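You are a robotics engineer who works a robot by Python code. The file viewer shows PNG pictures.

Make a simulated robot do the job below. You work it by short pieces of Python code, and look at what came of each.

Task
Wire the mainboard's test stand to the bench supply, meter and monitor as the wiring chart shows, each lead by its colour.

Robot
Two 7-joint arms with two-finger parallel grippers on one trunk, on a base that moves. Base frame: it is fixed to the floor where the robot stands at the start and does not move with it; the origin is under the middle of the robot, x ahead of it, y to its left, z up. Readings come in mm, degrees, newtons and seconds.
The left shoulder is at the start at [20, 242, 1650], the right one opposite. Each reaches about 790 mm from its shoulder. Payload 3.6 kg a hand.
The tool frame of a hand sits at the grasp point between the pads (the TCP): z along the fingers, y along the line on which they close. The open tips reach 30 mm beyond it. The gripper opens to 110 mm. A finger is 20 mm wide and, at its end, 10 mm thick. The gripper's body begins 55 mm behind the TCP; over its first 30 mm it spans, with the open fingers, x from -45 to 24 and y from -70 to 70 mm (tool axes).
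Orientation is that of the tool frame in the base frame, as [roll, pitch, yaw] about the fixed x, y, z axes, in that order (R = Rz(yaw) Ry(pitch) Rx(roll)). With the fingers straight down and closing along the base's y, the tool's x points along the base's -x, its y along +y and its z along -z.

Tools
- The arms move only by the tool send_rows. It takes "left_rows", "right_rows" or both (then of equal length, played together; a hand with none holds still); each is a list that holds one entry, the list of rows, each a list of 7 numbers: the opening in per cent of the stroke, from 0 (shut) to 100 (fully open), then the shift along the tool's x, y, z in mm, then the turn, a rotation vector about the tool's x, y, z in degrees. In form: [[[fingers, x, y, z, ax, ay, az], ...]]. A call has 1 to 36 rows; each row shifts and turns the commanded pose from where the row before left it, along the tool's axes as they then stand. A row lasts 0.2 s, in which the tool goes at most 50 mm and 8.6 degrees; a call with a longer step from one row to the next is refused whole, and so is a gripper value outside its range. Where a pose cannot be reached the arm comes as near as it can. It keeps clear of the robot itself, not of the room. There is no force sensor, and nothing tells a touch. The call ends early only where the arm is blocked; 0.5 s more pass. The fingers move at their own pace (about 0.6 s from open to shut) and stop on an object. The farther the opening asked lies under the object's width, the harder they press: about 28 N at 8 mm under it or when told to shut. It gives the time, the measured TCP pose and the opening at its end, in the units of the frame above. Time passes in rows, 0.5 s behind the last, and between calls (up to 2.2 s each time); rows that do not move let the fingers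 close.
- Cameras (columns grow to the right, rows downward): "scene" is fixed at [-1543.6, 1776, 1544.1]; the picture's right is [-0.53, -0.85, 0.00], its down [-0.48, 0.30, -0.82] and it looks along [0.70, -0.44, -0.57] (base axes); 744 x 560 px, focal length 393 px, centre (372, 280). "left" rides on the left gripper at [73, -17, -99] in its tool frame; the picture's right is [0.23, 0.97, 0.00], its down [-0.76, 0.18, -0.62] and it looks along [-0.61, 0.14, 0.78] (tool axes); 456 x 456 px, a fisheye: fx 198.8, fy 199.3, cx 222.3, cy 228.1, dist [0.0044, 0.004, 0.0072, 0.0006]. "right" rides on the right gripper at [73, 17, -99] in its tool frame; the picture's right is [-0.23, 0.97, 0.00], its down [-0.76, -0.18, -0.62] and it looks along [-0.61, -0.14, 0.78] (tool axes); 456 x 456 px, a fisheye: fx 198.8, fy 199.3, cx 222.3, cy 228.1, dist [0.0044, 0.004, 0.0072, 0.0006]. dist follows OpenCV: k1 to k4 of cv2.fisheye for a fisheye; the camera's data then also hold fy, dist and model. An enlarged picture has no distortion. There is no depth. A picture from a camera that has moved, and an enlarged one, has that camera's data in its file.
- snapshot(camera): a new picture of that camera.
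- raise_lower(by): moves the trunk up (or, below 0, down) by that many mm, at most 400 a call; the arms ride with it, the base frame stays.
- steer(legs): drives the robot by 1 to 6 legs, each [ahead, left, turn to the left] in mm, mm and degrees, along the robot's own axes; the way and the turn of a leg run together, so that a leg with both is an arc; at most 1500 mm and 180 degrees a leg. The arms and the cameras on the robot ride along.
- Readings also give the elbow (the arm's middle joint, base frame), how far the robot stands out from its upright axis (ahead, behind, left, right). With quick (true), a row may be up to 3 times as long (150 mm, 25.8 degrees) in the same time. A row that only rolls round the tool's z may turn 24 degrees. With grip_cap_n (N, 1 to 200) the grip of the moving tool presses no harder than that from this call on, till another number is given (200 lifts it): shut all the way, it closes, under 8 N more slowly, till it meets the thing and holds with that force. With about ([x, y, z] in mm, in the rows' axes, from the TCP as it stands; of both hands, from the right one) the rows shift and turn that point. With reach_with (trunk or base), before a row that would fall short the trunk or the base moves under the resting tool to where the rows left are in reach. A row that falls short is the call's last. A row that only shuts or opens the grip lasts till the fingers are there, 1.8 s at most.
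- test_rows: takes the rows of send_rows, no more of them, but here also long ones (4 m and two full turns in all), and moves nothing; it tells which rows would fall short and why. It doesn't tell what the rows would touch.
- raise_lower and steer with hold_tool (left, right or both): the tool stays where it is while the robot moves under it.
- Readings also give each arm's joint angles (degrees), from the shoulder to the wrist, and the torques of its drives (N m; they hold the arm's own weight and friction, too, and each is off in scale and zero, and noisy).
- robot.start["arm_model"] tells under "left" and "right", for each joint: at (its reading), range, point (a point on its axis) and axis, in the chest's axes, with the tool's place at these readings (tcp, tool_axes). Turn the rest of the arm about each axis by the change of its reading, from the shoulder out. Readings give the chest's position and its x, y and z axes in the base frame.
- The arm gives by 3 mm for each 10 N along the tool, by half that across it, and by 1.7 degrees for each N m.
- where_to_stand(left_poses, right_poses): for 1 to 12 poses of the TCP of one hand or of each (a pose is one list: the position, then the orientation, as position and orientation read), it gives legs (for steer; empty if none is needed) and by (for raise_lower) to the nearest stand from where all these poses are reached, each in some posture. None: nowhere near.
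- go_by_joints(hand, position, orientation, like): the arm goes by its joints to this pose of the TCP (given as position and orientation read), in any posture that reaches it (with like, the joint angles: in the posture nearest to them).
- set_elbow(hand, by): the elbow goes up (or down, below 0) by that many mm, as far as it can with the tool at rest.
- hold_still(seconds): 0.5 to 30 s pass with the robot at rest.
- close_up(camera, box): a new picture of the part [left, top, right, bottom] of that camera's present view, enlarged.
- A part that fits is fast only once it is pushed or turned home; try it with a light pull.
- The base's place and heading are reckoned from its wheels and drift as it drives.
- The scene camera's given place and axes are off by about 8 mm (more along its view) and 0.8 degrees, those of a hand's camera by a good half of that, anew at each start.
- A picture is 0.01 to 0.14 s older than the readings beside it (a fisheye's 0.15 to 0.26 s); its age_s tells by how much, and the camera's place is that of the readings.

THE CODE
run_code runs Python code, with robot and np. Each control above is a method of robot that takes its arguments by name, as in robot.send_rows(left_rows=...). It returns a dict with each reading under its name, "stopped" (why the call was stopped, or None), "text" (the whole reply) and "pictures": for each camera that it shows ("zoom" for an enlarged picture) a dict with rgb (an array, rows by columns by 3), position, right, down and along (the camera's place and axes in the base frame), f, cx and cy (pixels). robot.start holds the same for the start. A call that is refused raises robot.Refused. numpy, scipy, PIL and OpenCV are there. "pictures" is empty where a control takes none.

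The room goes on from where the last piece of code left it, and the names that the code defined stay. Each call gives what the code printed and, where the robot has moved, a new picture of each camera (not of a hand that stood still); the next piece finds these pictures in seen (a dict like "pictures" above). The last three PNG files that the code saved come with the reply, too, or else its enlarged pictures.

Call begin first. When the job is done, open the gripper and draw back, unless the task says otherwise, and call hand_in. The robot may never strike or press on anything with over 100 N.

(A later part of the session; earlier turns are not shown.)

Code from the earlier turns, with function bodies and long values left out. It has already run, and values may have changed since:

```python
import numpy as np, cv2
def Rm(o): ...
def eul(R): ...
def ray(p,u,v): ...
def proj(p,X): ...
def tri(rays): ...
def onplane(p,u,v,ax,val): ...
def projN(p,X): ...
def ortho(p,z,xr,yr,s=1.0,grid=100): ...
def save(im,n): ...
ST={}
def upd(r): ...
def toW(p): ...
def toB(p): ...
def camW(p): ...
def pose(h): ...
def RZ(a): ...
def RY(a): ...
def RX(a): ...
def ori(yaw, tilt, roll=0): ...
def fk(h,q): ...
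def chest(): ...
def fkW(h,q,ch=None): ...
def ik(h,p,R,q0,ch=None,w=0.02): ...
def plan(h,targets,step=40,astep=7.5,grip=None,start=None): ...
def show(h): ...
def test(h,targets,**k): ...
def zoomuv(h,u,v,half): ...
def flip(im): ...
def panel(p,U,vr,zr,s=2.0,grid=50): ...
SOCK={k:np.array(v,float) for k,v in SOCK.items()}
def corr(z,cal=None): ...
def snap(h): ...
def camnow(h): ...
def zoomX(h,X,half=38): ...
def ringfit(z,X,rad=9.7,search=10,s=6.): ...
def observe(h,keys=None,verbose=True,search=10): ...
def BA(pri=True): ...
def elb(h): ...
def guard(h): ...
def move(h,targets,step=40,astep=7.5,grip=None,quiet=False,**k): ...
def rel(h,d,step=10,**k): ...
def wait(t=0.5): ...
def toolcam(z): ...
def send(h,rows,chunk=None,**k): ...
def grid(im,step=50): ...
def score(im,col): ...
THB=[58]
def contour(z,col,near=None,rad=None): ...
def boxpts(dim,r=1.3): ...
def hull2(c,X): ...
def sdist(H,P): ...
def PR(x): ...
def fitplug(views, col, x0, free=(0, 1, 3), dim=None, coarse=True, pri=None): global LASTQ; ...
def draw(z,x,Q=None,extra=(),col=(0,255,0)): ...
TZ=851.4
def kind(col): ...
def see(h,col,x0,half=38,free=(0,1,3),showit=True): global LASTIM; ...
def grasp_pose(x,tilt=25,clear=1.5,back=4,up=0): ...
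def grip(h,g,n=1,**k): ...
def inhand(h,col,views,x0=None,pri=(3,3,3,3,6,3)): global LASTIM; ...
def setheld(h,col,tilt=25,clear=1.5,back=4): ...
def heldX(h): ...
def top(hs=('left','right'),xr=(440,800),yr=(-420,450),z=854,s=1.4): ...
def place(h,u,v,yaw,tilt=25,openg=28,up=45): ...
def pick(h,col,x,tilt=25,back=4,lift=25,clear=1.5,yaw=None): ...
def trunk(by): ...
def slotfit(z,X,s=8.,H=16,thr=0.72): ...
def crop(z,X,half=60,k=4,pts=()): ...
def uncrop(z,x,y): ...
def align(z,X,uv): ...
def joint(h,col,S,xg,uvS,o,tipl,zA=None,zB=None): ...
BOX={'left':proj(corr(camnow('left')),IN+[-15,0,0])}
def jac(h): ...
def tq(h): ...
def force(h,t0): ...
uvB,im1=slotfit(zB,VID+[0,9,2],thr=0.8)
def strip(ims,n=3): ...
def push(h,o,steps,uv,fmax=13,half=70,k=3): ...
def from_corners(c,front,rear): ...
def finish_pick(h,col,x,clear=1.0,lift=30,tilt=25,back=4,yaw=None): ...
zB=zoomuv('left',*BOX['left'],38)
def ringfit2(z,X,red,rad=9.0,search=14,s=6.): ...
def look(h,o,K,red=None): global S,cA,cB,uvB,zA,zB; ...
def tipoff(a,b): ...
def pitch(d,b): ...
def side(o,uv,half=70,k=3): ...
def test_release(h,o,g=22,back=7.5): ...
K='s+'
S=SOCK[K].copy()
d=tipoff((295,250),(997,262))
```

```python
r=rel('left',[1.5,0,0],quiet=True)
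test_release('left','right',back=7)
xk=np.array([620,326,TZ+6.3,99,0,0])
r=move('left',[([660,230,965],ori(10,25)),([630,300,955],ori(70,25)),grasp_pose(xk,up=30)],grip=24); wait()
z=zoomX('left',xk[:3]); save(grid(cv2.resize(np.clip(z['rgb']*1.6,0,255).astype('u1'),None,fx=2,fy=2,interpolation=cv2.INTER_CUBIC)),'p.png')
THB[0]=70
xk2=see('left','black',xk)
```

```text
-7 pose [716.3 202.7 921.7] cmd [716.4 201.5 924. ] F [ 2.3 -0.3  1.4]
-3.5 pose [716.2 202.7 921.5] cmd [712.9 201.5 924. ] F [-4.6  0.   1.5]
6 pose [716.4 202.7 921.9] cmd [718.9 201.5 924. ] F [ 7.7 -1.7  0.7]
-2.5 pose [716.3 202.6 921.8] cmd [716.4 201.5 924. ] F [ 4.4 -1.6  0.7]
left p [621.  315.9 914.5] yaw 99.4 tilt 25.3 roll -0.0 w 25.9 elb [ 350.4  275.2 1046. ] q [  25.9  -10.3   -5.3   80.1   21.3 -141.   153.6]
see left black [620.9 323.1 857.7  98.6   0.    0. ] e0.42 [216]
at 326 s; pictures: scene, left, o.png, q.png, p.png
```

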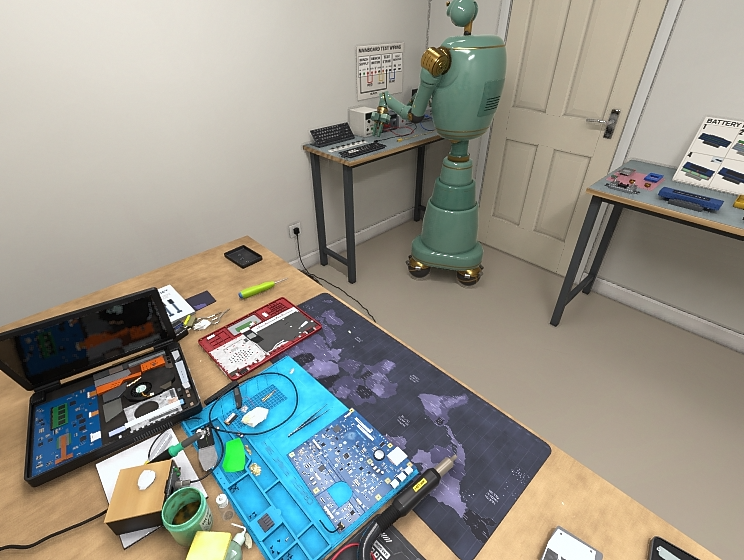

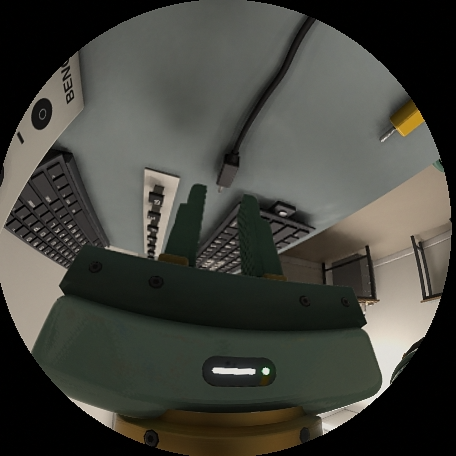

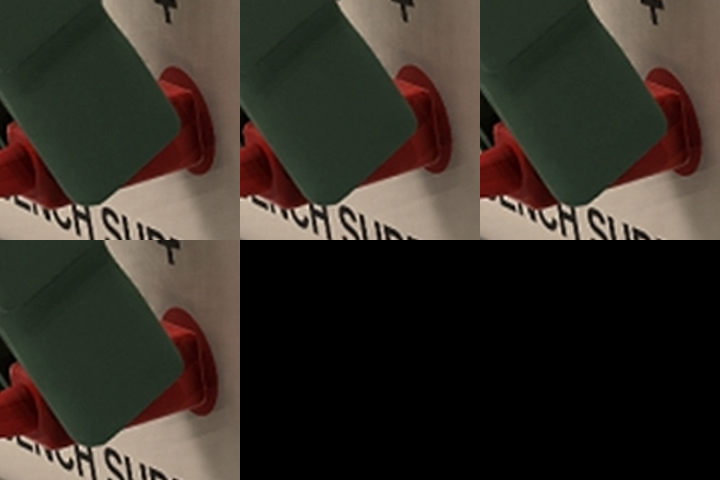

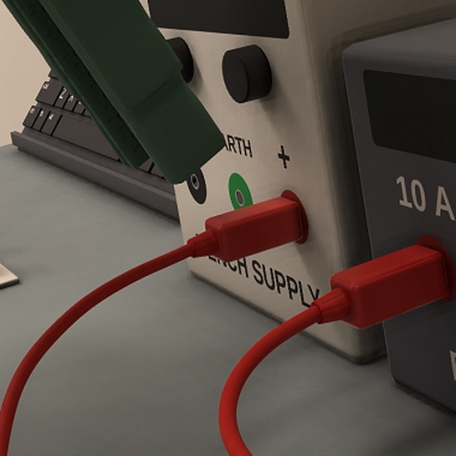

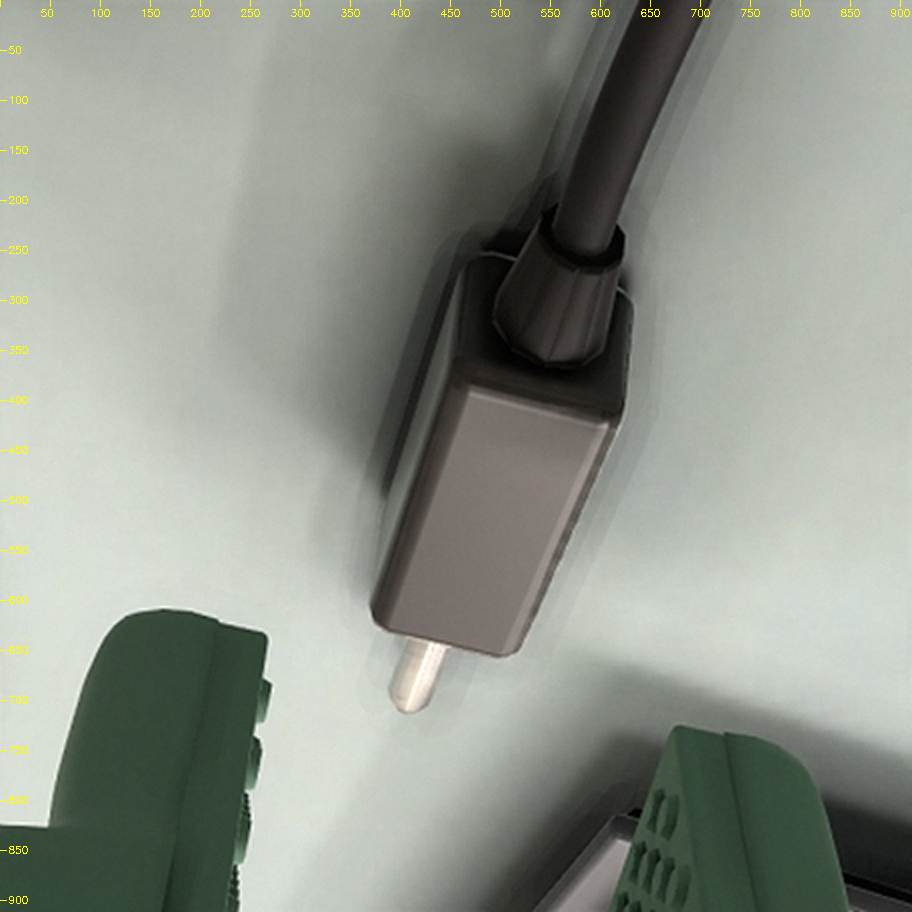

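```python
xk=from_corners(corr(z),[(370/2,626/2),(521/2,660/2)],[(450/2,380/2),(622/2,420/2)]); print(xk)
r=move('left',grasp_pose(xk,up=5),step=12); wait()
finish_pick('left','black',xk,clear=1.6,lift=30)
K='s-'; S=SOCK[K].copy()
r=move('left',[([620,295,945],ori(70,25)),([640,280,945],ori(0,25)),([S[0]-60,S[1]-0.5,S[2]+28],ori(0.3,25))],step=15)
r=move('right',[([635,70,990],ori(72,45))]); wait(); print(ST['stands out'])
BOX['right']=proj(corr(camnow('right')),S+[-20,0,8])
look('left','right',K)
save(flip(zB['rgb']),'p.png')
```

```text
len 27.31778174644755 w 12.290745872637636
[620.4 323.6 857.7  98.2   0.    0. ]
left p [621.3 313.1 887.6] yaw 98.7 tilt 25.5 roll 0.1 w 25.9 elb [ 347.6  285.6 1043.5] q [  25.6   -8.2   -8.    75.6   20.6 -134.6  153. ]
corr [ 0.4  0.3 -4.1]
left p [620.5 312.9 884.4] yaw 98.1 tilt 25.5 roll 0.0 w 25.9 elb [ 345.7  286.5 1043.3] q [  25.5   -7.8   -8.5   75.2   20.6 -133.6  152.5]
width 12.0
left p [684.8 278.8 921.4] yaw 0.5 tilt 24.8 roll 0.1 w 12.0 elb [ 359.4  431.1 1064. ] q [ 30.5  21.6 -37.   91.4  48.2 -96.9  65. ]
right p [633.8  68.3 991.4] yaw 72.0 tilt 45.0 roll -0.4 w 109.5 elb [ 361.5 -215.3 1051. ] q [ 28.8  14.4 -32.9  97.2  77.7 -86.8  -9.9]
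[542.0, 311.0, 419.0, 374.0]
ring [744.9 278.8 896.7] r 9.05 149
ring [744.9 275.8 897.7] r 8.85 357
at 336 s; pictures: scene, right, left, o.png, p.png
```

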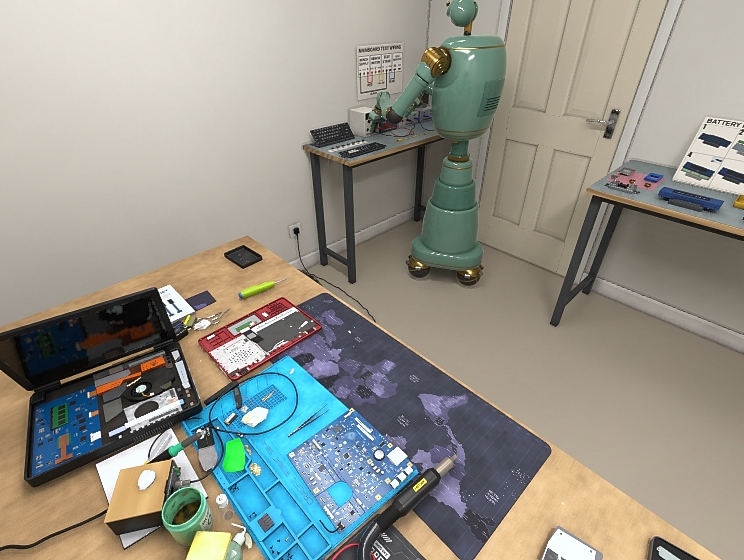

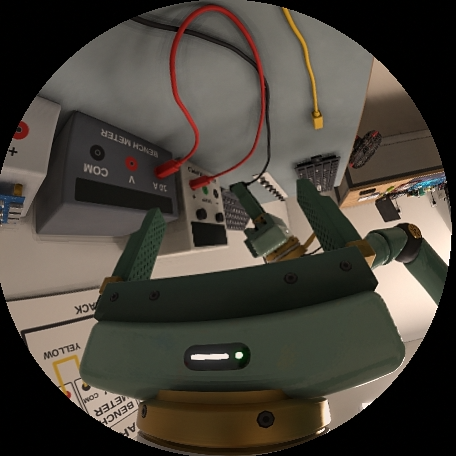

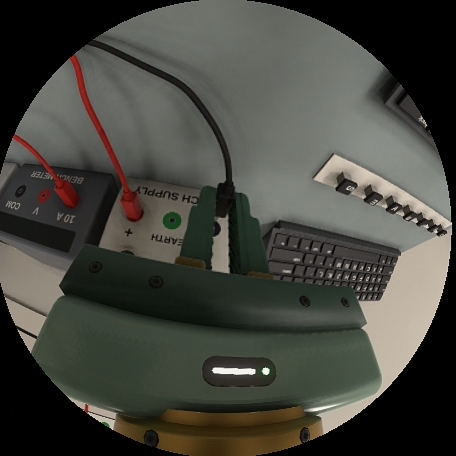

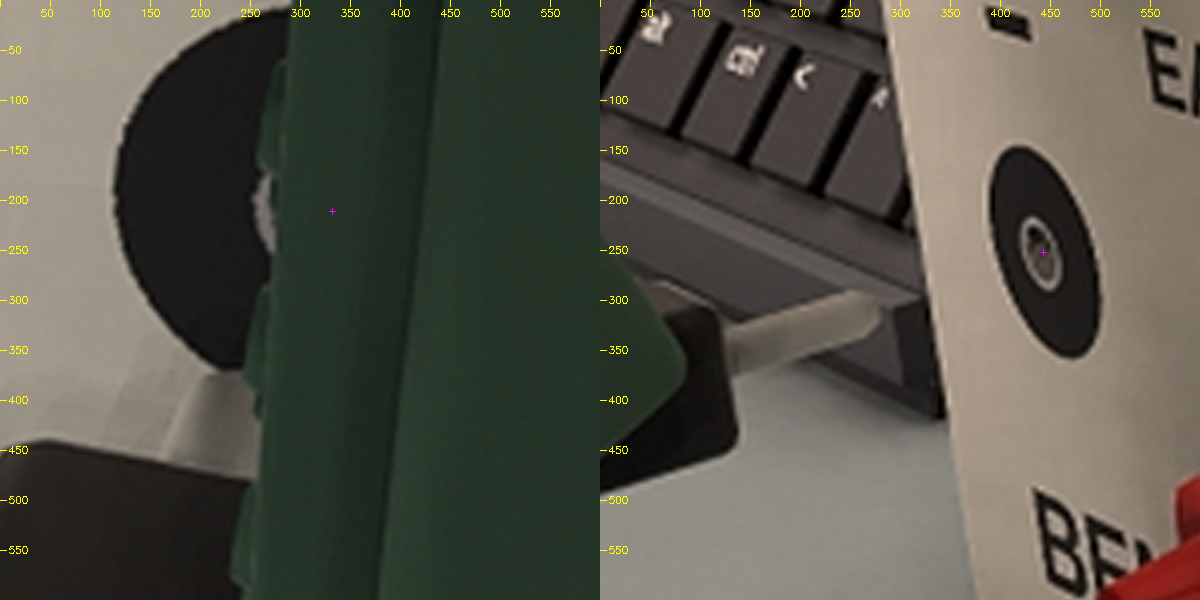

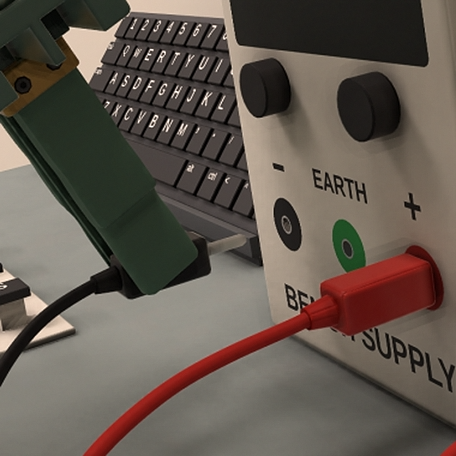

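```python
d=tipoff((226,422),(858,313)); pitch(d,(730,353))
r=rel('left',[d[0]-5,d[1]-0.3,d[2]],step=4); wait(); t0=tq('left')
look('left','right',K)
```

```text
S-tip [17.43 -1.06  0.8 ] [0.1, 0.1]
axis [11.9  0.  -0. ] pitch up -0.1
left p [697.6 278.6 922.3] yaw 0.6 tilt 24.7 roll 0.2 w 12.0 elb [ 370.7  427.5 1069.3] q [ 32.8  21.  -38.1  88.3  48.4 -95.4  64.4]
ring [744.9 277.9 896. ] r 9.07 129
ring [744.9 275.9 897.7] r 8.88 321
at 338 s; pictures: scene, left, o.png
```

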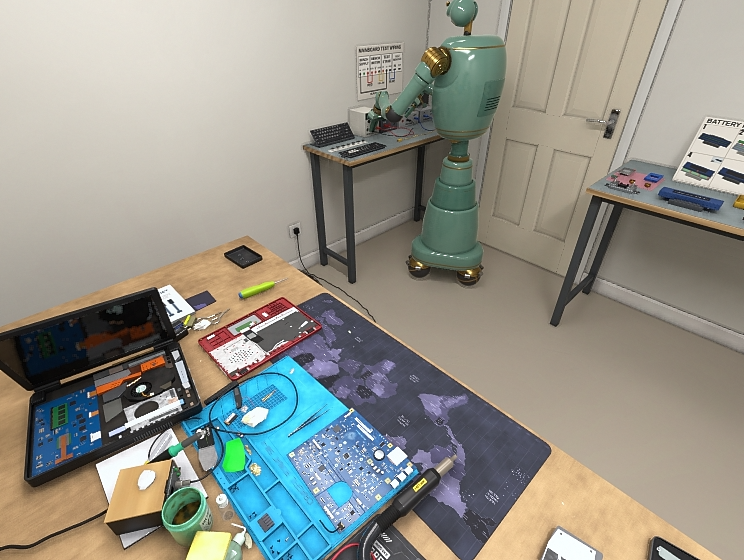

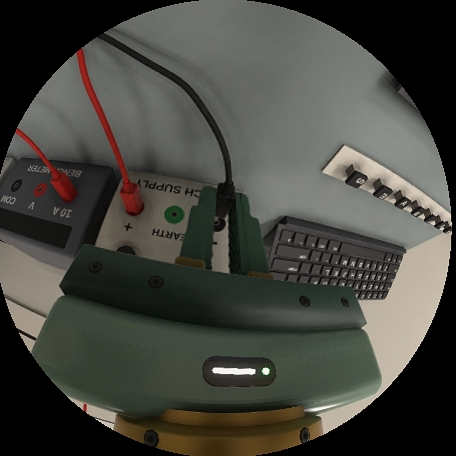

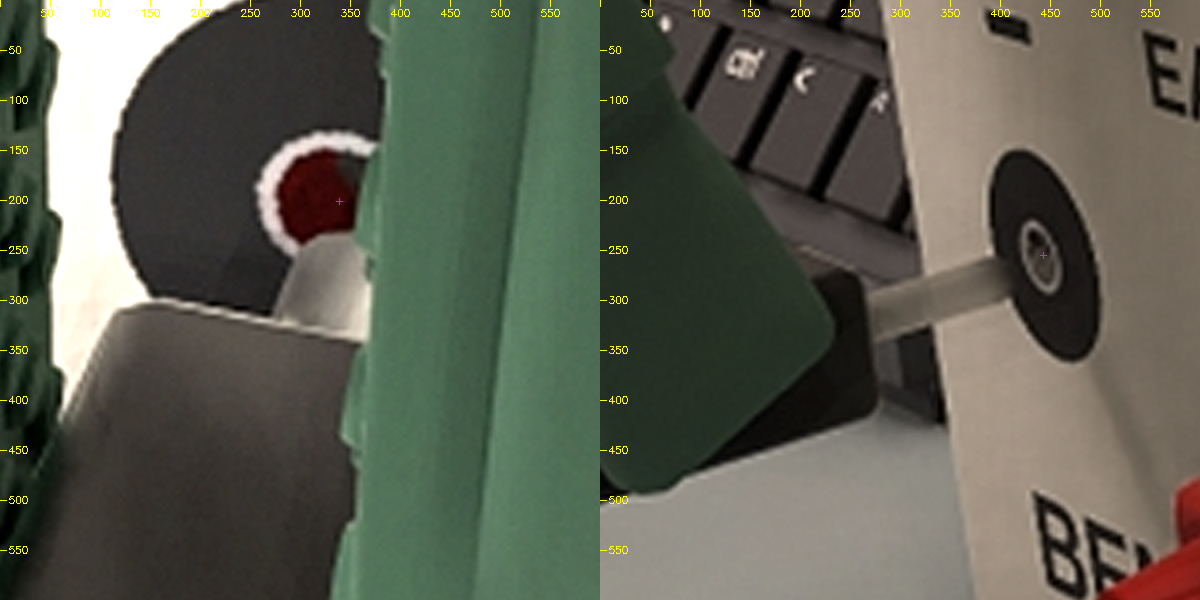

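```python
d=tipoff((338,285),(999,277))
r=rel('left',[1.5,d[1]+0.2,d[2]],step=2); wait(); t0=tq('left')
push('left','right',[4,4,4,3,3,3,2,2,2],uvB,fmax=14,half=65,k=2)
```

```text
S-tip [5.07 1.02 0.56] [0.3, 0.3]
left p [698.5 278.2 922.6] yaw 0.6 tilt 24.6 roll 0.0 w 12.0 elb [ 376.5  425.9 1069.2] q [ 33.   21.1 -38.   88.1  48.6 -95.4  64.2]
4 pose [701.4 278.7 921.8] cmd [702.8 279.2 924.2] F [-0.5  0.3  0.7]
4 pose [705.6 279.2 922.8] cmd [706.8 279.2 924.2] F [3.3 0.  1.5]
4 pose [710.2 277.4 921.9] cmd [710.8 279.2 924.2] F [ 3.7  0.5 -0.8]
3 pose [711.3 278.2 924.3] cmd [713.8 279.2 924.2] F [ 5.8 -0.2 -0.6]
3 pose [713.  279.2 922. ] cmd [716.8 279.2 924.2] F [10.7 -1.2 -0.4]
3 pose [716.2 278.4 924. ] cmd [719.8 279.2 924.2] F [ 8.7 -0.1  0.8]
2 pose [716.5 278.4 924. ] cmd [721.8 279.2 924.2] F [11.2 -0.3  1.3]
2 pose [716.4 278.5 923. ] cmd [723.8 279.2 924.2] F [15.6 -0.3  1. ]
at 348 s; pictures: scene, left, o.png
```

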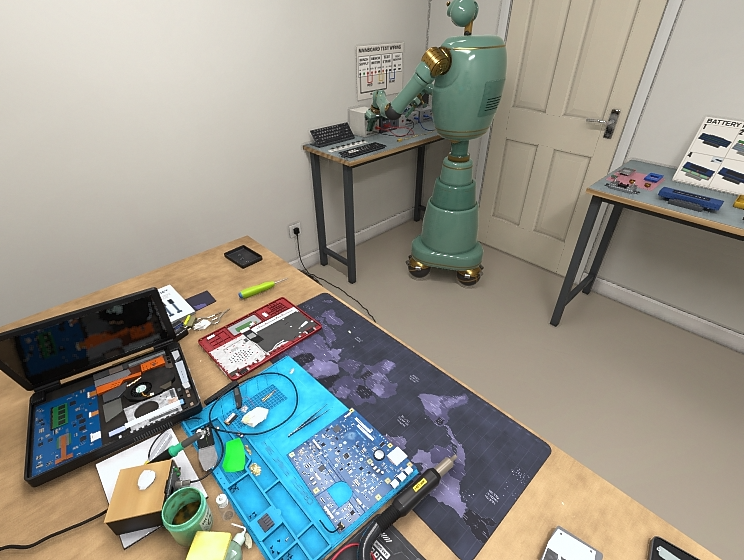

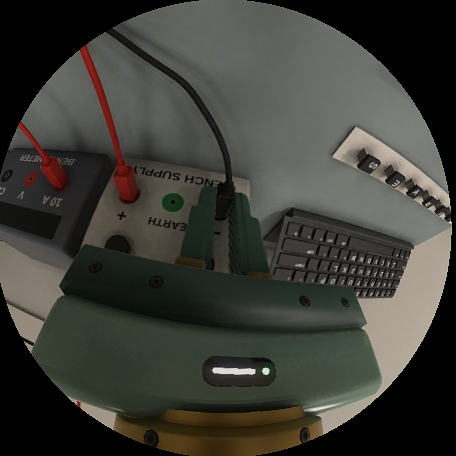

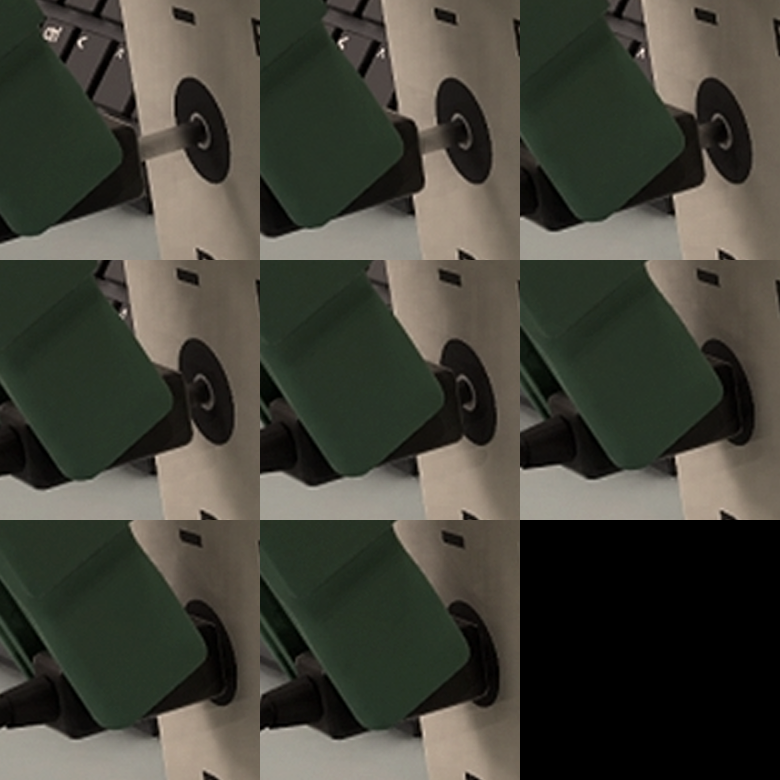

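```python
test_release('left','right',back=7)
r=move('left',[([640,290,985],ori(0,28)),([590,300,1030],ori(-30,35))],grip=100)
r=move('right',[([620,0,1000],ori(40,35)),([610,-100,990],ori(0,28))],grip=26)
r=upd(robot.set_elbow(hand='right',by=-30))
xy=np.array([533,-320,TZ+6.3,-90,0,0])
r=move('right',[([570,-220,965],ori(-50,25)),grasp_pose(xy,up=40)]); wait(); print(ST['stands out'])
xy=see('right','yellow',xy); save(flip(LASTIM),'p.png')
```

```text
-7 pose [716.1 278.5 922.6] cmd [716.8 279.2 924.2] F [1.2 0.7 2.6]
-3.5 pose [715.3 278.2 921.3] cmd [713.3 279.2 924.2] F [-6.2  0.5  2. ]
6 pose [716.5 278.3 922.4] cmd [719.3 279.2 924.2] F [ 8.9 -0.6  0.6]
-2.5 pose [716.4 278.4 922. ] cmd [716.8 279.2 924.2] F [ 3.   0.  -0.7]
left p [ 588.2  299.2 1027.8] yaw -29.8 tilt 35.1 roll 0.1 w 109.9 elb [ 289.6  539.5 1096.4] q [ 18.3  44.3 -27.5 127.7  67.4 -92.5  44.4]
right p [ 609.4 -100.8  993.8] yaw 0.4 tilt 28.0 roll 0.2 w 28.6 elb [ 296.5 -225.6 1027.5] q [  15.2   15.3  -20.7  119.3   50.5 -122.2   67.5]
right p [ 531.8 -308.6  926.7] yaw -89.9 tilt 25.0 roll 0.3 w 28.6 elb [ 269.7 -140.8 1011. ] q [  10.    -3.2   17.2  108.2   17.3 -130.1  110.4]
[478.0, 311.0, 526.0, 421.0]
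see right yellow [ 534.2 -306.9  857.7  -90.6    0.     0. ] e0.24 [230]
at 367 s; pictures: scene, right, left, o.png, q.png, p.png
```

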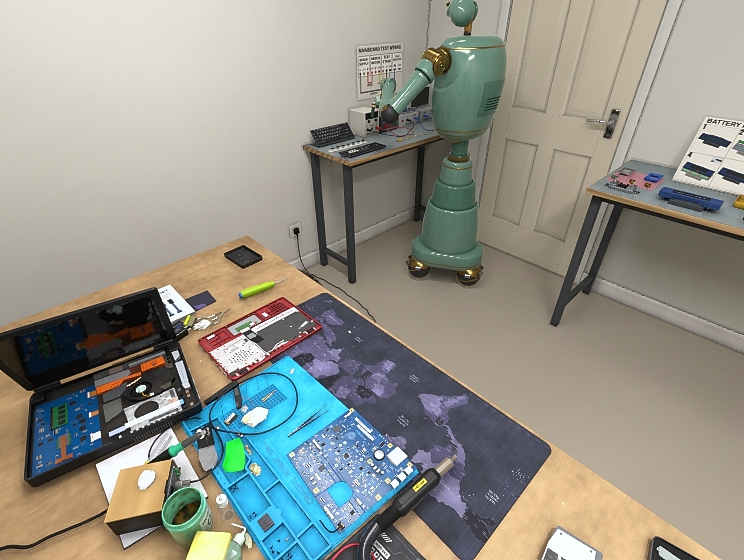

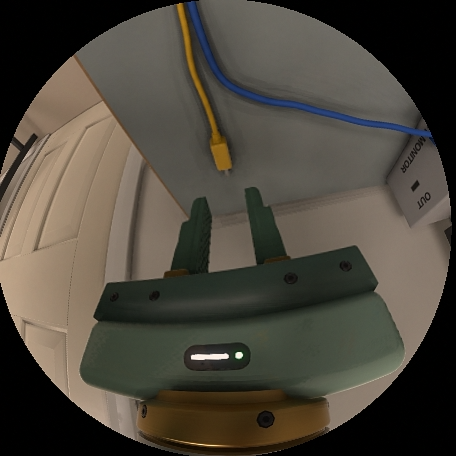

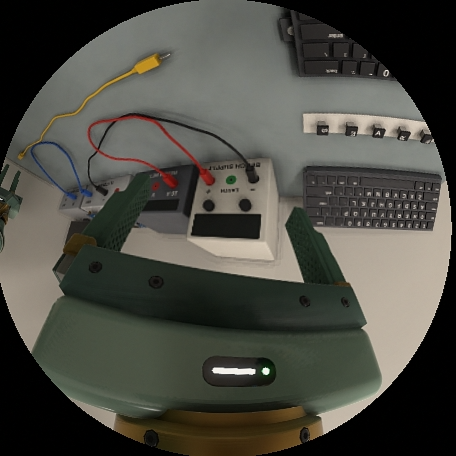

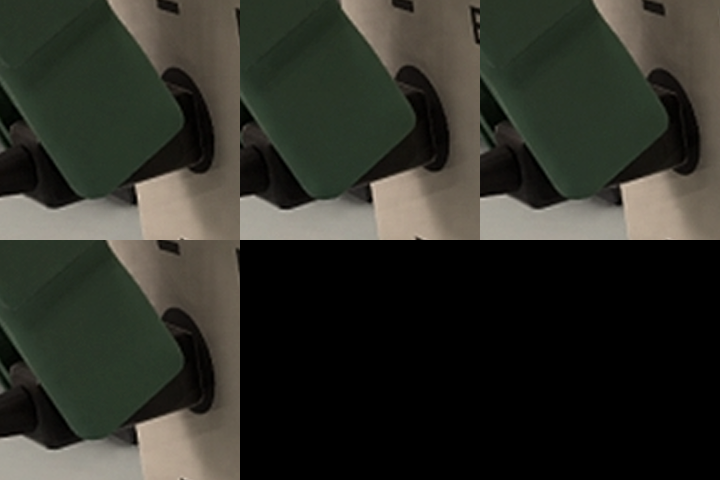

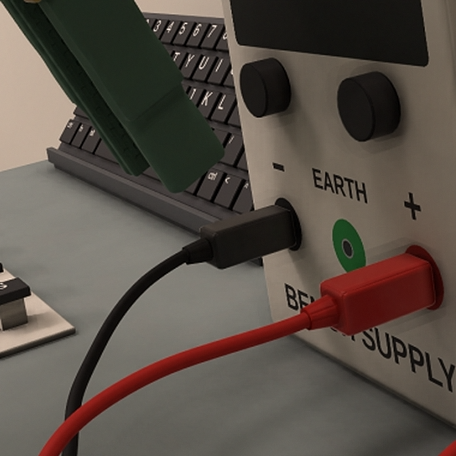

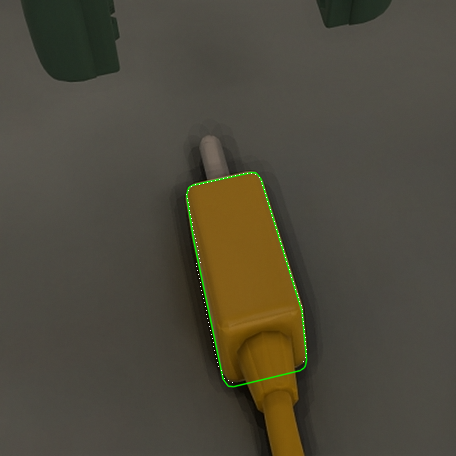

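```python
r=move('right',grasp_pose(xy,up=25),quiet=True)
x=pick('right','yellow',xy,clear=1.2,lift=20)
assert 10.5<ST['right_grip_width']<14
r=move('right',[([500,-290,915],ori(-95,25)),([520,-250,970],ori(-70,28)),([560,-150,1020],ori(-25,28)),([610,-60,1030],ori(0,28))],step=20); wait()
save(top(),'p.png')
```

```text
see right yellow [ 534.7 -306.7  857.7  -91.3    0.     0. ] e0.33 [250]
corr [ 0.9 -0.2 -5.1]
right p [ 535.5 -295.6  885.7] yaw -90.9 tilt 25.1 roll 0.2 w 28.6 elb [ 258.1 -153.3 1007.4] q [   7.8   -1.5   13.1  101.5   15.  -122.2  114.3]
width 11.8
inhand [ 535.21 -307.33  878.05  -91.68    1.27    0.3 ] tool [ 2.66 -0.34 31.39] [-0.87  1.36  0.12] e0.27 [140]
right p [ 607.4  -59.7 1032.4] yaw 0.3 tilt 28.2 roll 0.0 w 11.8 elb [ 310.3 -153.  1021. ] q [  17.5    1.7  -19.3  121.4   49.2 -137.6   70.2]
at 378 s; pictures: scene, right, o.png, p.png
```

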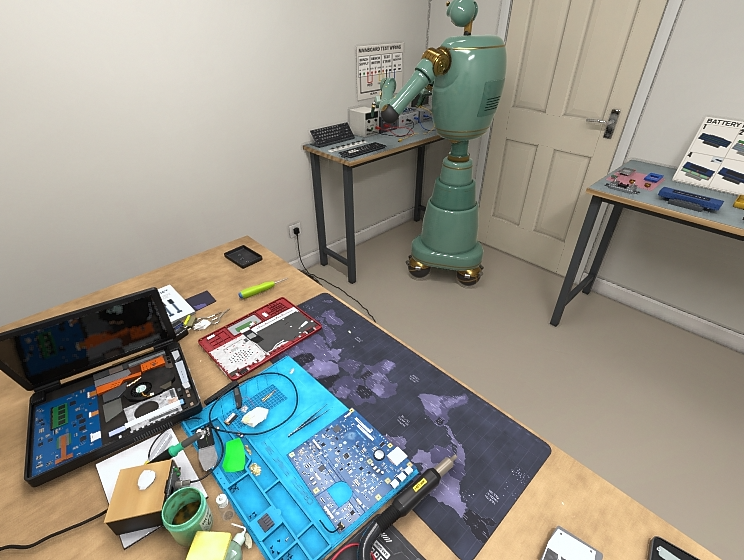

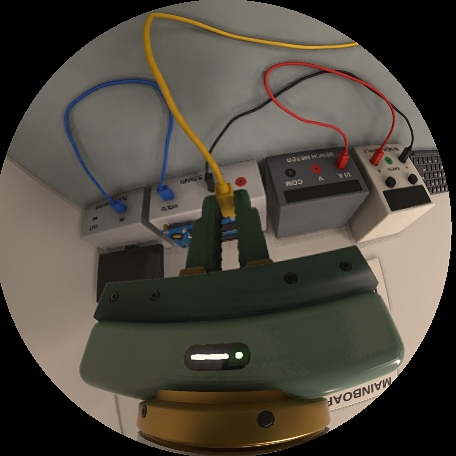

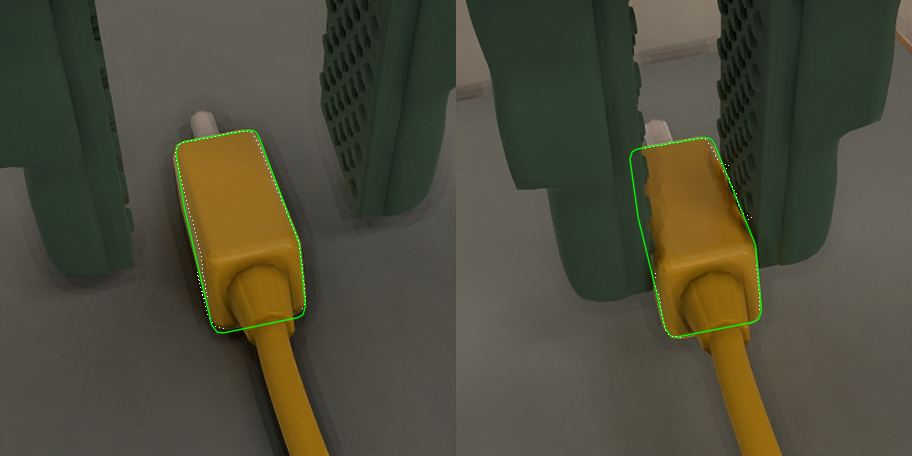

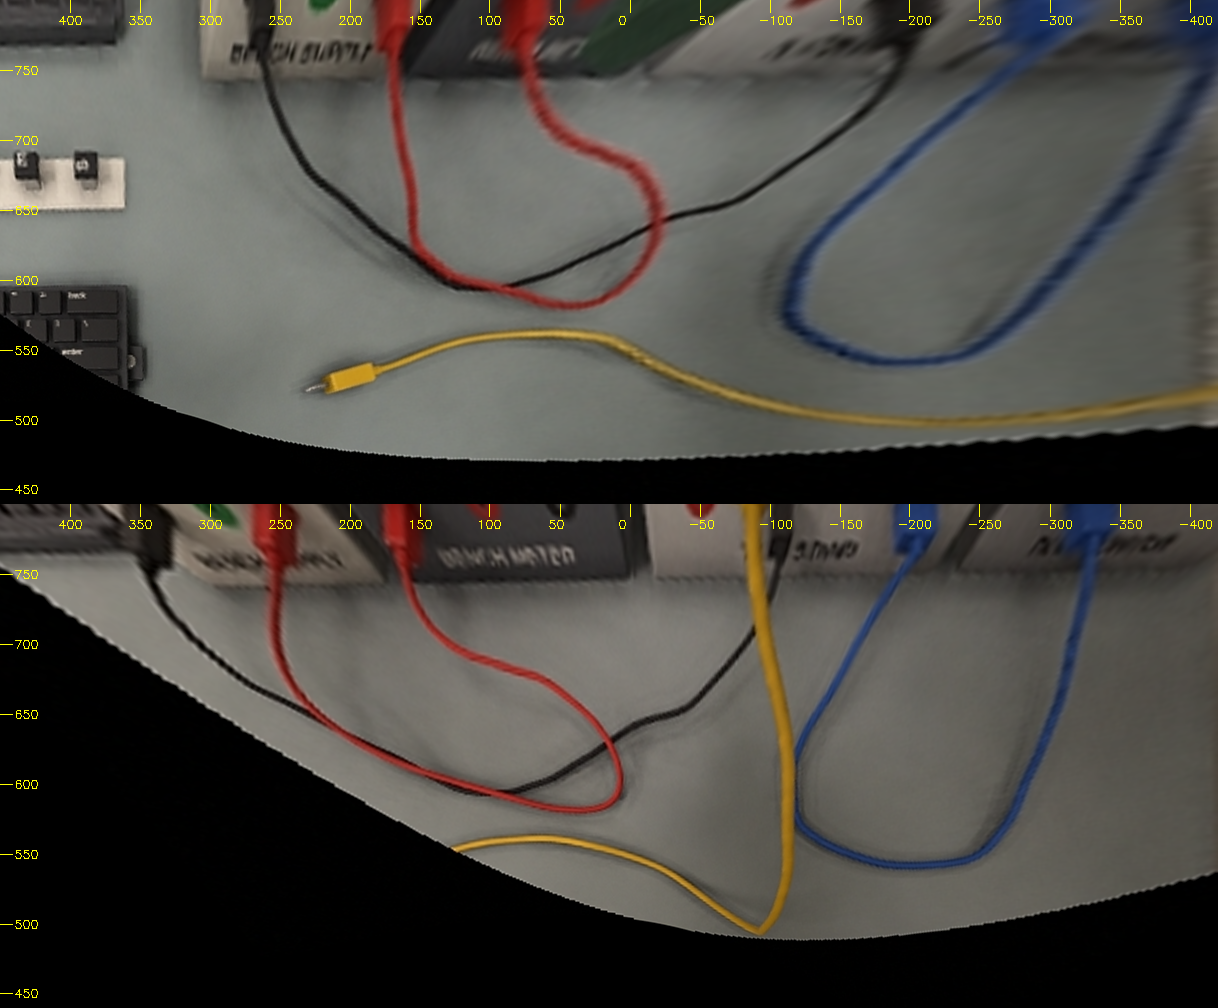

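```python
K='t+'; S=SOCK[K].copy()
r=move('right',[([680,S[1]-1,1000],ori(0,25)),([S[0]-55,S[1]-1.5,S[2]+27],ori(0.5,25))],step=15)
r=move('left',[([630,230,1020],ori(-65,40)),([645,165,995],ori(-78,45))]); wait()
BOX['left']=proj(corr(camnow('left')),S+[-20,0,0])
look('right','left',K)
save(flip(zB['rgb']),'p.png')
```

```text
right p [690.9 -49.6 926.3] yaw 1.0 tilt 25.4 roll 0.1 w 11.8 elb [ 358.2 -181.2 1043.6] q [  27.5    8.1  -28.3   88.9   38.3 -101.    58.4]
left p [643.8 162.7 993.1] yaw -78.3 tilt 45.1 roll 0.2 w 109.9 elb [ 374.3  449.2 1081.1] q [ 34.9  25.7 -38.4  93.8  92.4 -81.9 -19.8]
ring [746.7 -47.7 897.5] r 9.01 147
ring [746.7 -39.4 899.2] r 8.53 307
at 384 s; pictures: scene, right, left, o.png, p.png
```

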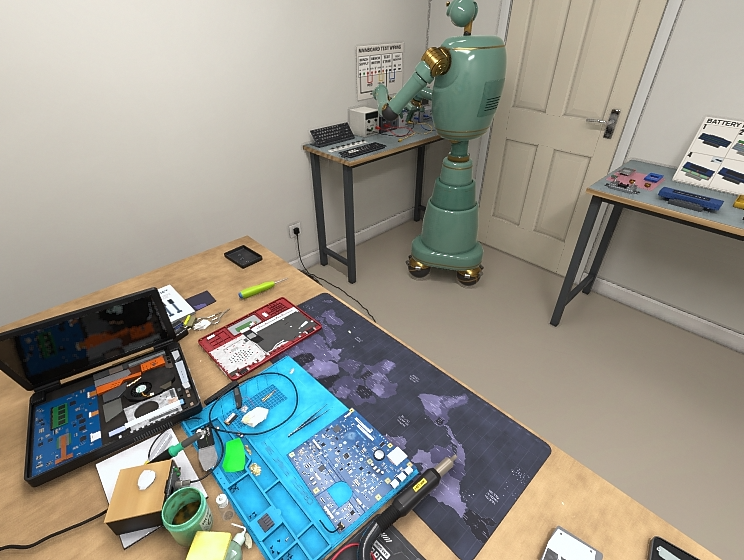

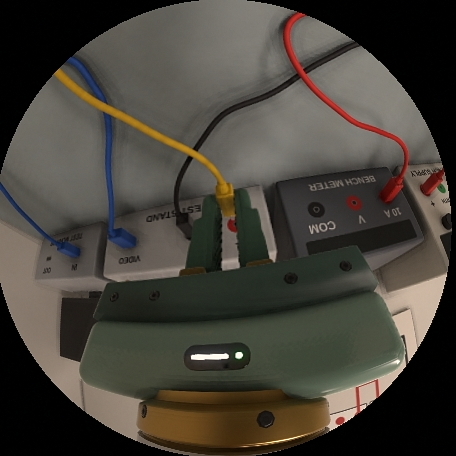

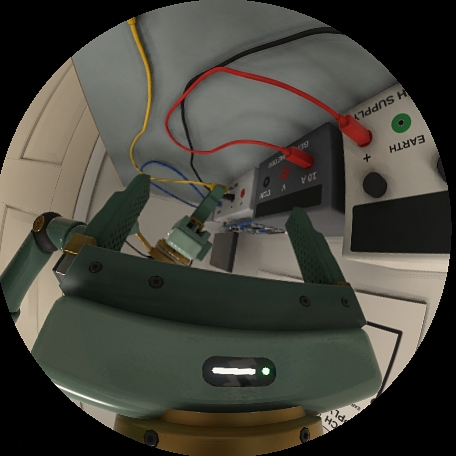

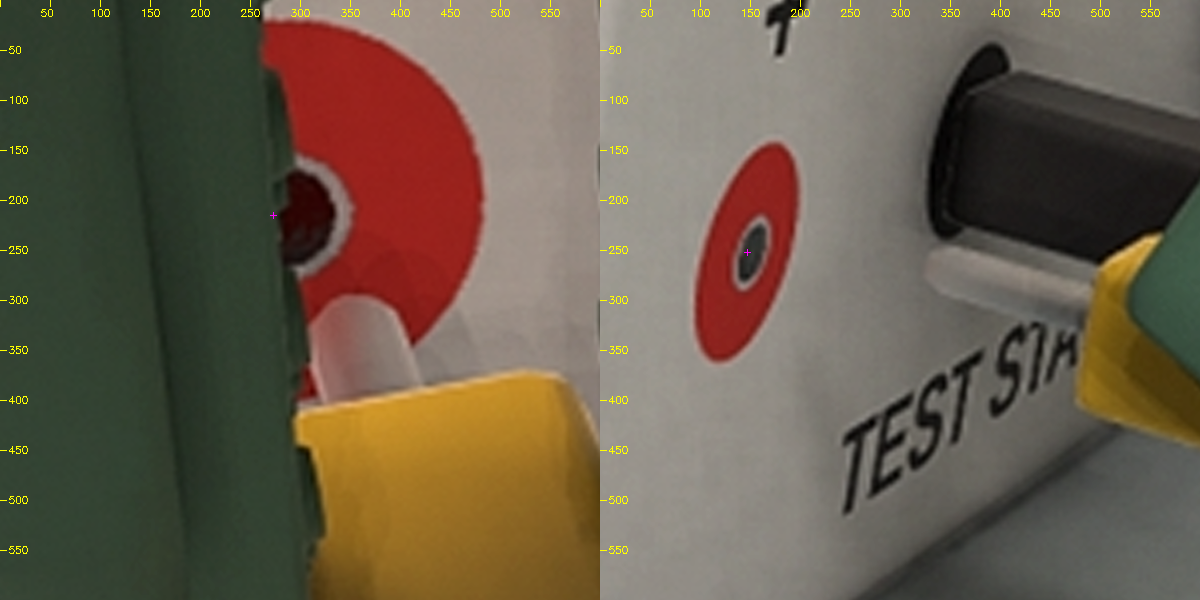

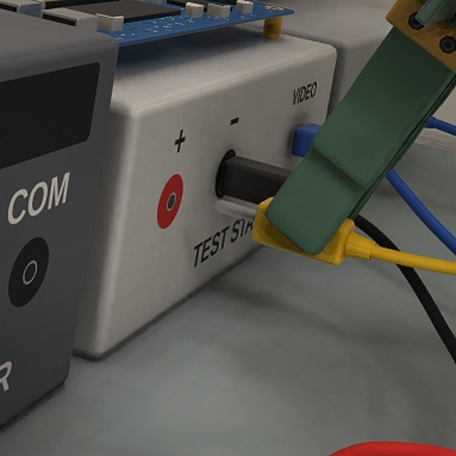

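```python
d=tipoff((359,343),(947,269)); pitch(d,(1090,306))
r=rel('right',[d[0]-5,d[1]-0.3,d[2]],step=4); wait(); t0=tq('right')
look('right','left',K)
```

```text
S-tip [17.08  1.57 -2.65] [0.2, 0.2]
axis [12.6 -0.  -0.5] pitch up -2.0
right p [702.5 -47.3 924. ] yaw 1.0 tilt 25.3 roll 0.1 w 11.8 elb [ 366.1 -177.9 1050.1] q [ 29.5   7.5 -28.6  85.2  37.8 -98.9  57.3]
ring [746.7 -47.3 897. ] r 8.98 126
ring [746.7 -39.2 899.2] r 8.52 317
at 385 s; pictures: scene, right, o.png
```

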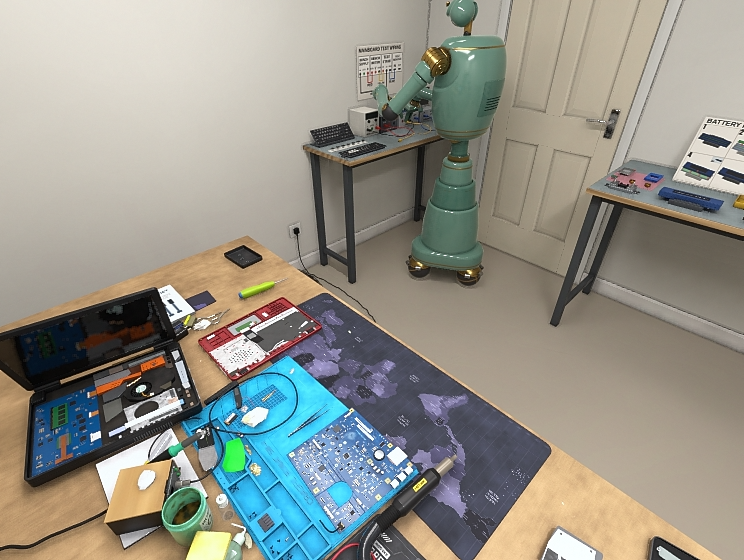

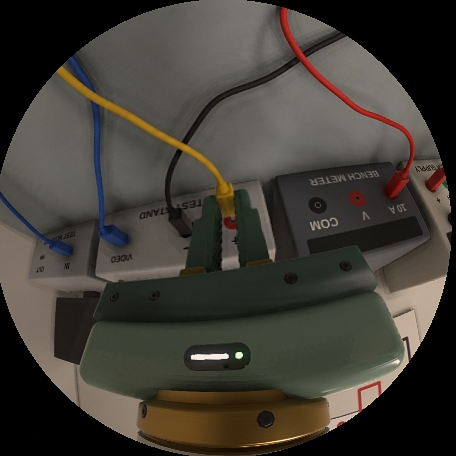

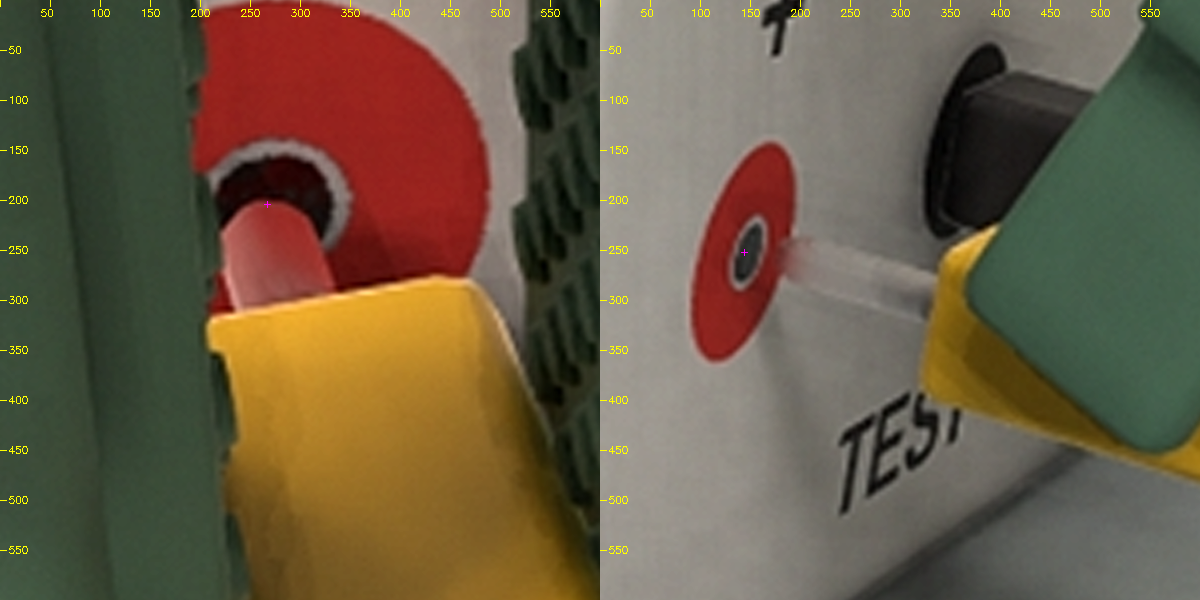

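```python
d=tipoff((273,249),(793,259))
r=rel('right',[1.5,d[1]-0.1,d[2]],step=2); wait(); t0=tq('right')
push('right','left',[4,4,4,3,3,3,2,2,2],uvB,fmax=14,half=65,k=2)
```

```text
S-tip [ 4.62 -0.38 -0.58] [0.1, 0.1]
right p [705.1 -49.8 924.2] yaw 1.0 tilt 25.4 roll 0.1 w 11.8 elb [ 365.3 -179.9 1048. ] q [ 29.7   7.6 -28.6  84.8  37.8 -98.4  57. ]
4 pose [707.6 -48.6 923.5] cmd [709.3 -48.8 920.9] F [ 0.3 -0.3 -0.8]
4 pose [712.  -49.2 923.5] cmd [713.3 -48.8 920.9] F [3.8 0.3 1. ]
4 pose [716.  -49.1 924.8] cmd [717.3 -48.8 920.9] F [ 5.4  0.4 -0.6]
3 pose [718.2 -48.3 922.9] cmd [720.3 -48.8 920.9] F [7.9 0.9 0.1]
3 pose [720.  -49.  924.4] cmd [723.3 -48.8 920.9] F [9.5 1.3 0. ]
3 pose [722.4 -48.1 924. ] cmd [726.3 -48.8 920.9] F [10.2  2.4 -0.6]
2 pose [722.5 -48.1 924.1] cmd [728.3 -48.8 920.9] F [13.7  2.9  0.8]
2 pose [722.6 -48.1 924.2] cmd [730.3 -48.8 920.9] F [20.5  2.3 -0.8]
at 396 s; pictures: scene, right, o.png
```

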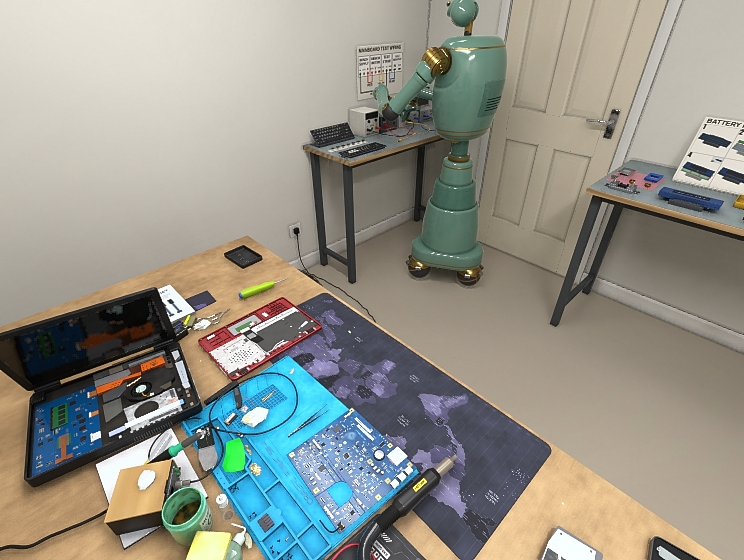

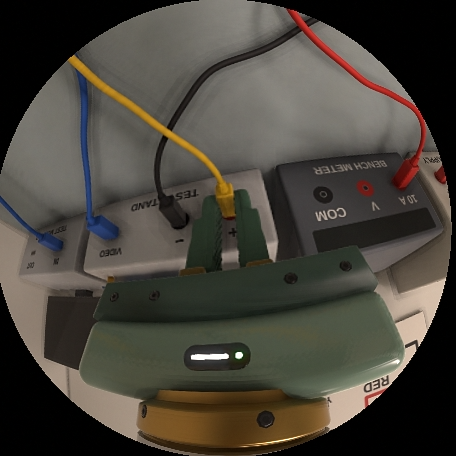

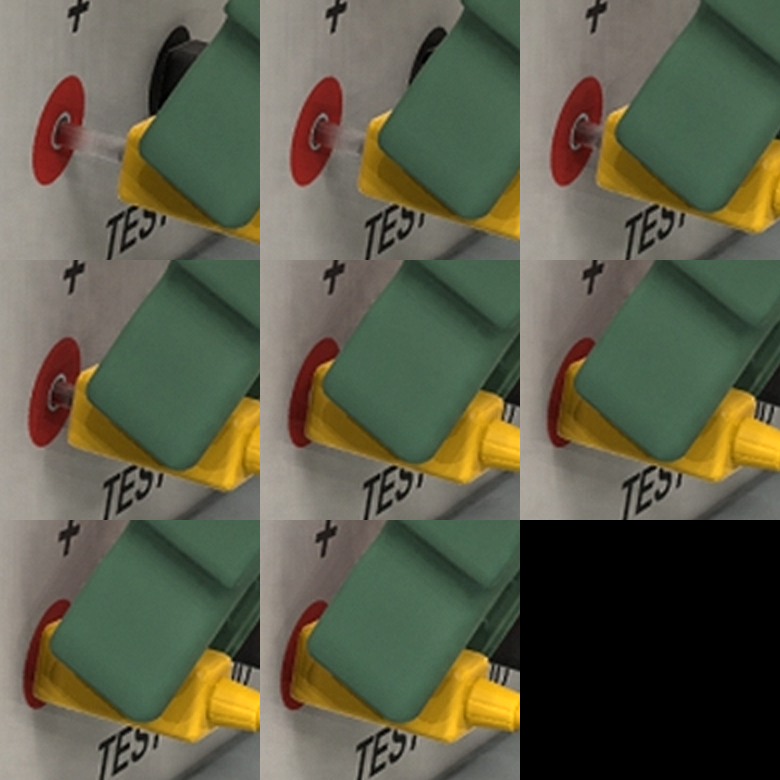

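```python
test_release('right','left',back=7.5)
r=move('left',[([630,280,1020],ori(-65,40)),([590,430,1040],ori(-60,35))])
r=move('right',[([640,-10,985],ori(10,28))],grip=26); wait()
a=top(('left',)); save(a,'p.png')
```

```text
-7.5 pose [722.3 -48.3 923.8] cmd [722.8 -48.8 920.9] F [3.7 0.1 0.9]
-3.5 pose [720.5 -47.8 924. ] cmd [719.3 -48.8 920.9] F [-6.5 -1.2  2.6]
6 pose [720.7 -47.7 924.4] cmd [725.3 -48.8 920.9] F [ 5.  -0.1  1.8]
-2.5 pose [720.6 -47.7 924.2] cmd [722.8 -48.8 920.9] F [ 3.9  0.4 -1.7]
left p [ 588.7  432.2 1038.8] yaw -60.1 tilt 35.3 roll -0.2 w 109.9 elb [ 257.2  613.  1181.6] q [ 13.4  64.6 -14.4 107.8 110.3 -79.3 -18.9]
right p [639.1 -10.2 985.4] yaw 10.1 tilt 28.1 roll 0.2 w 28.8 elb [ 333.6 -167.2 1030. ] q [  22.5    6.   -29.1  107.5   44.2 -116.4   60.3]
at 406 s; pictures: scene, right, left, o.png, q.png, p.png
```

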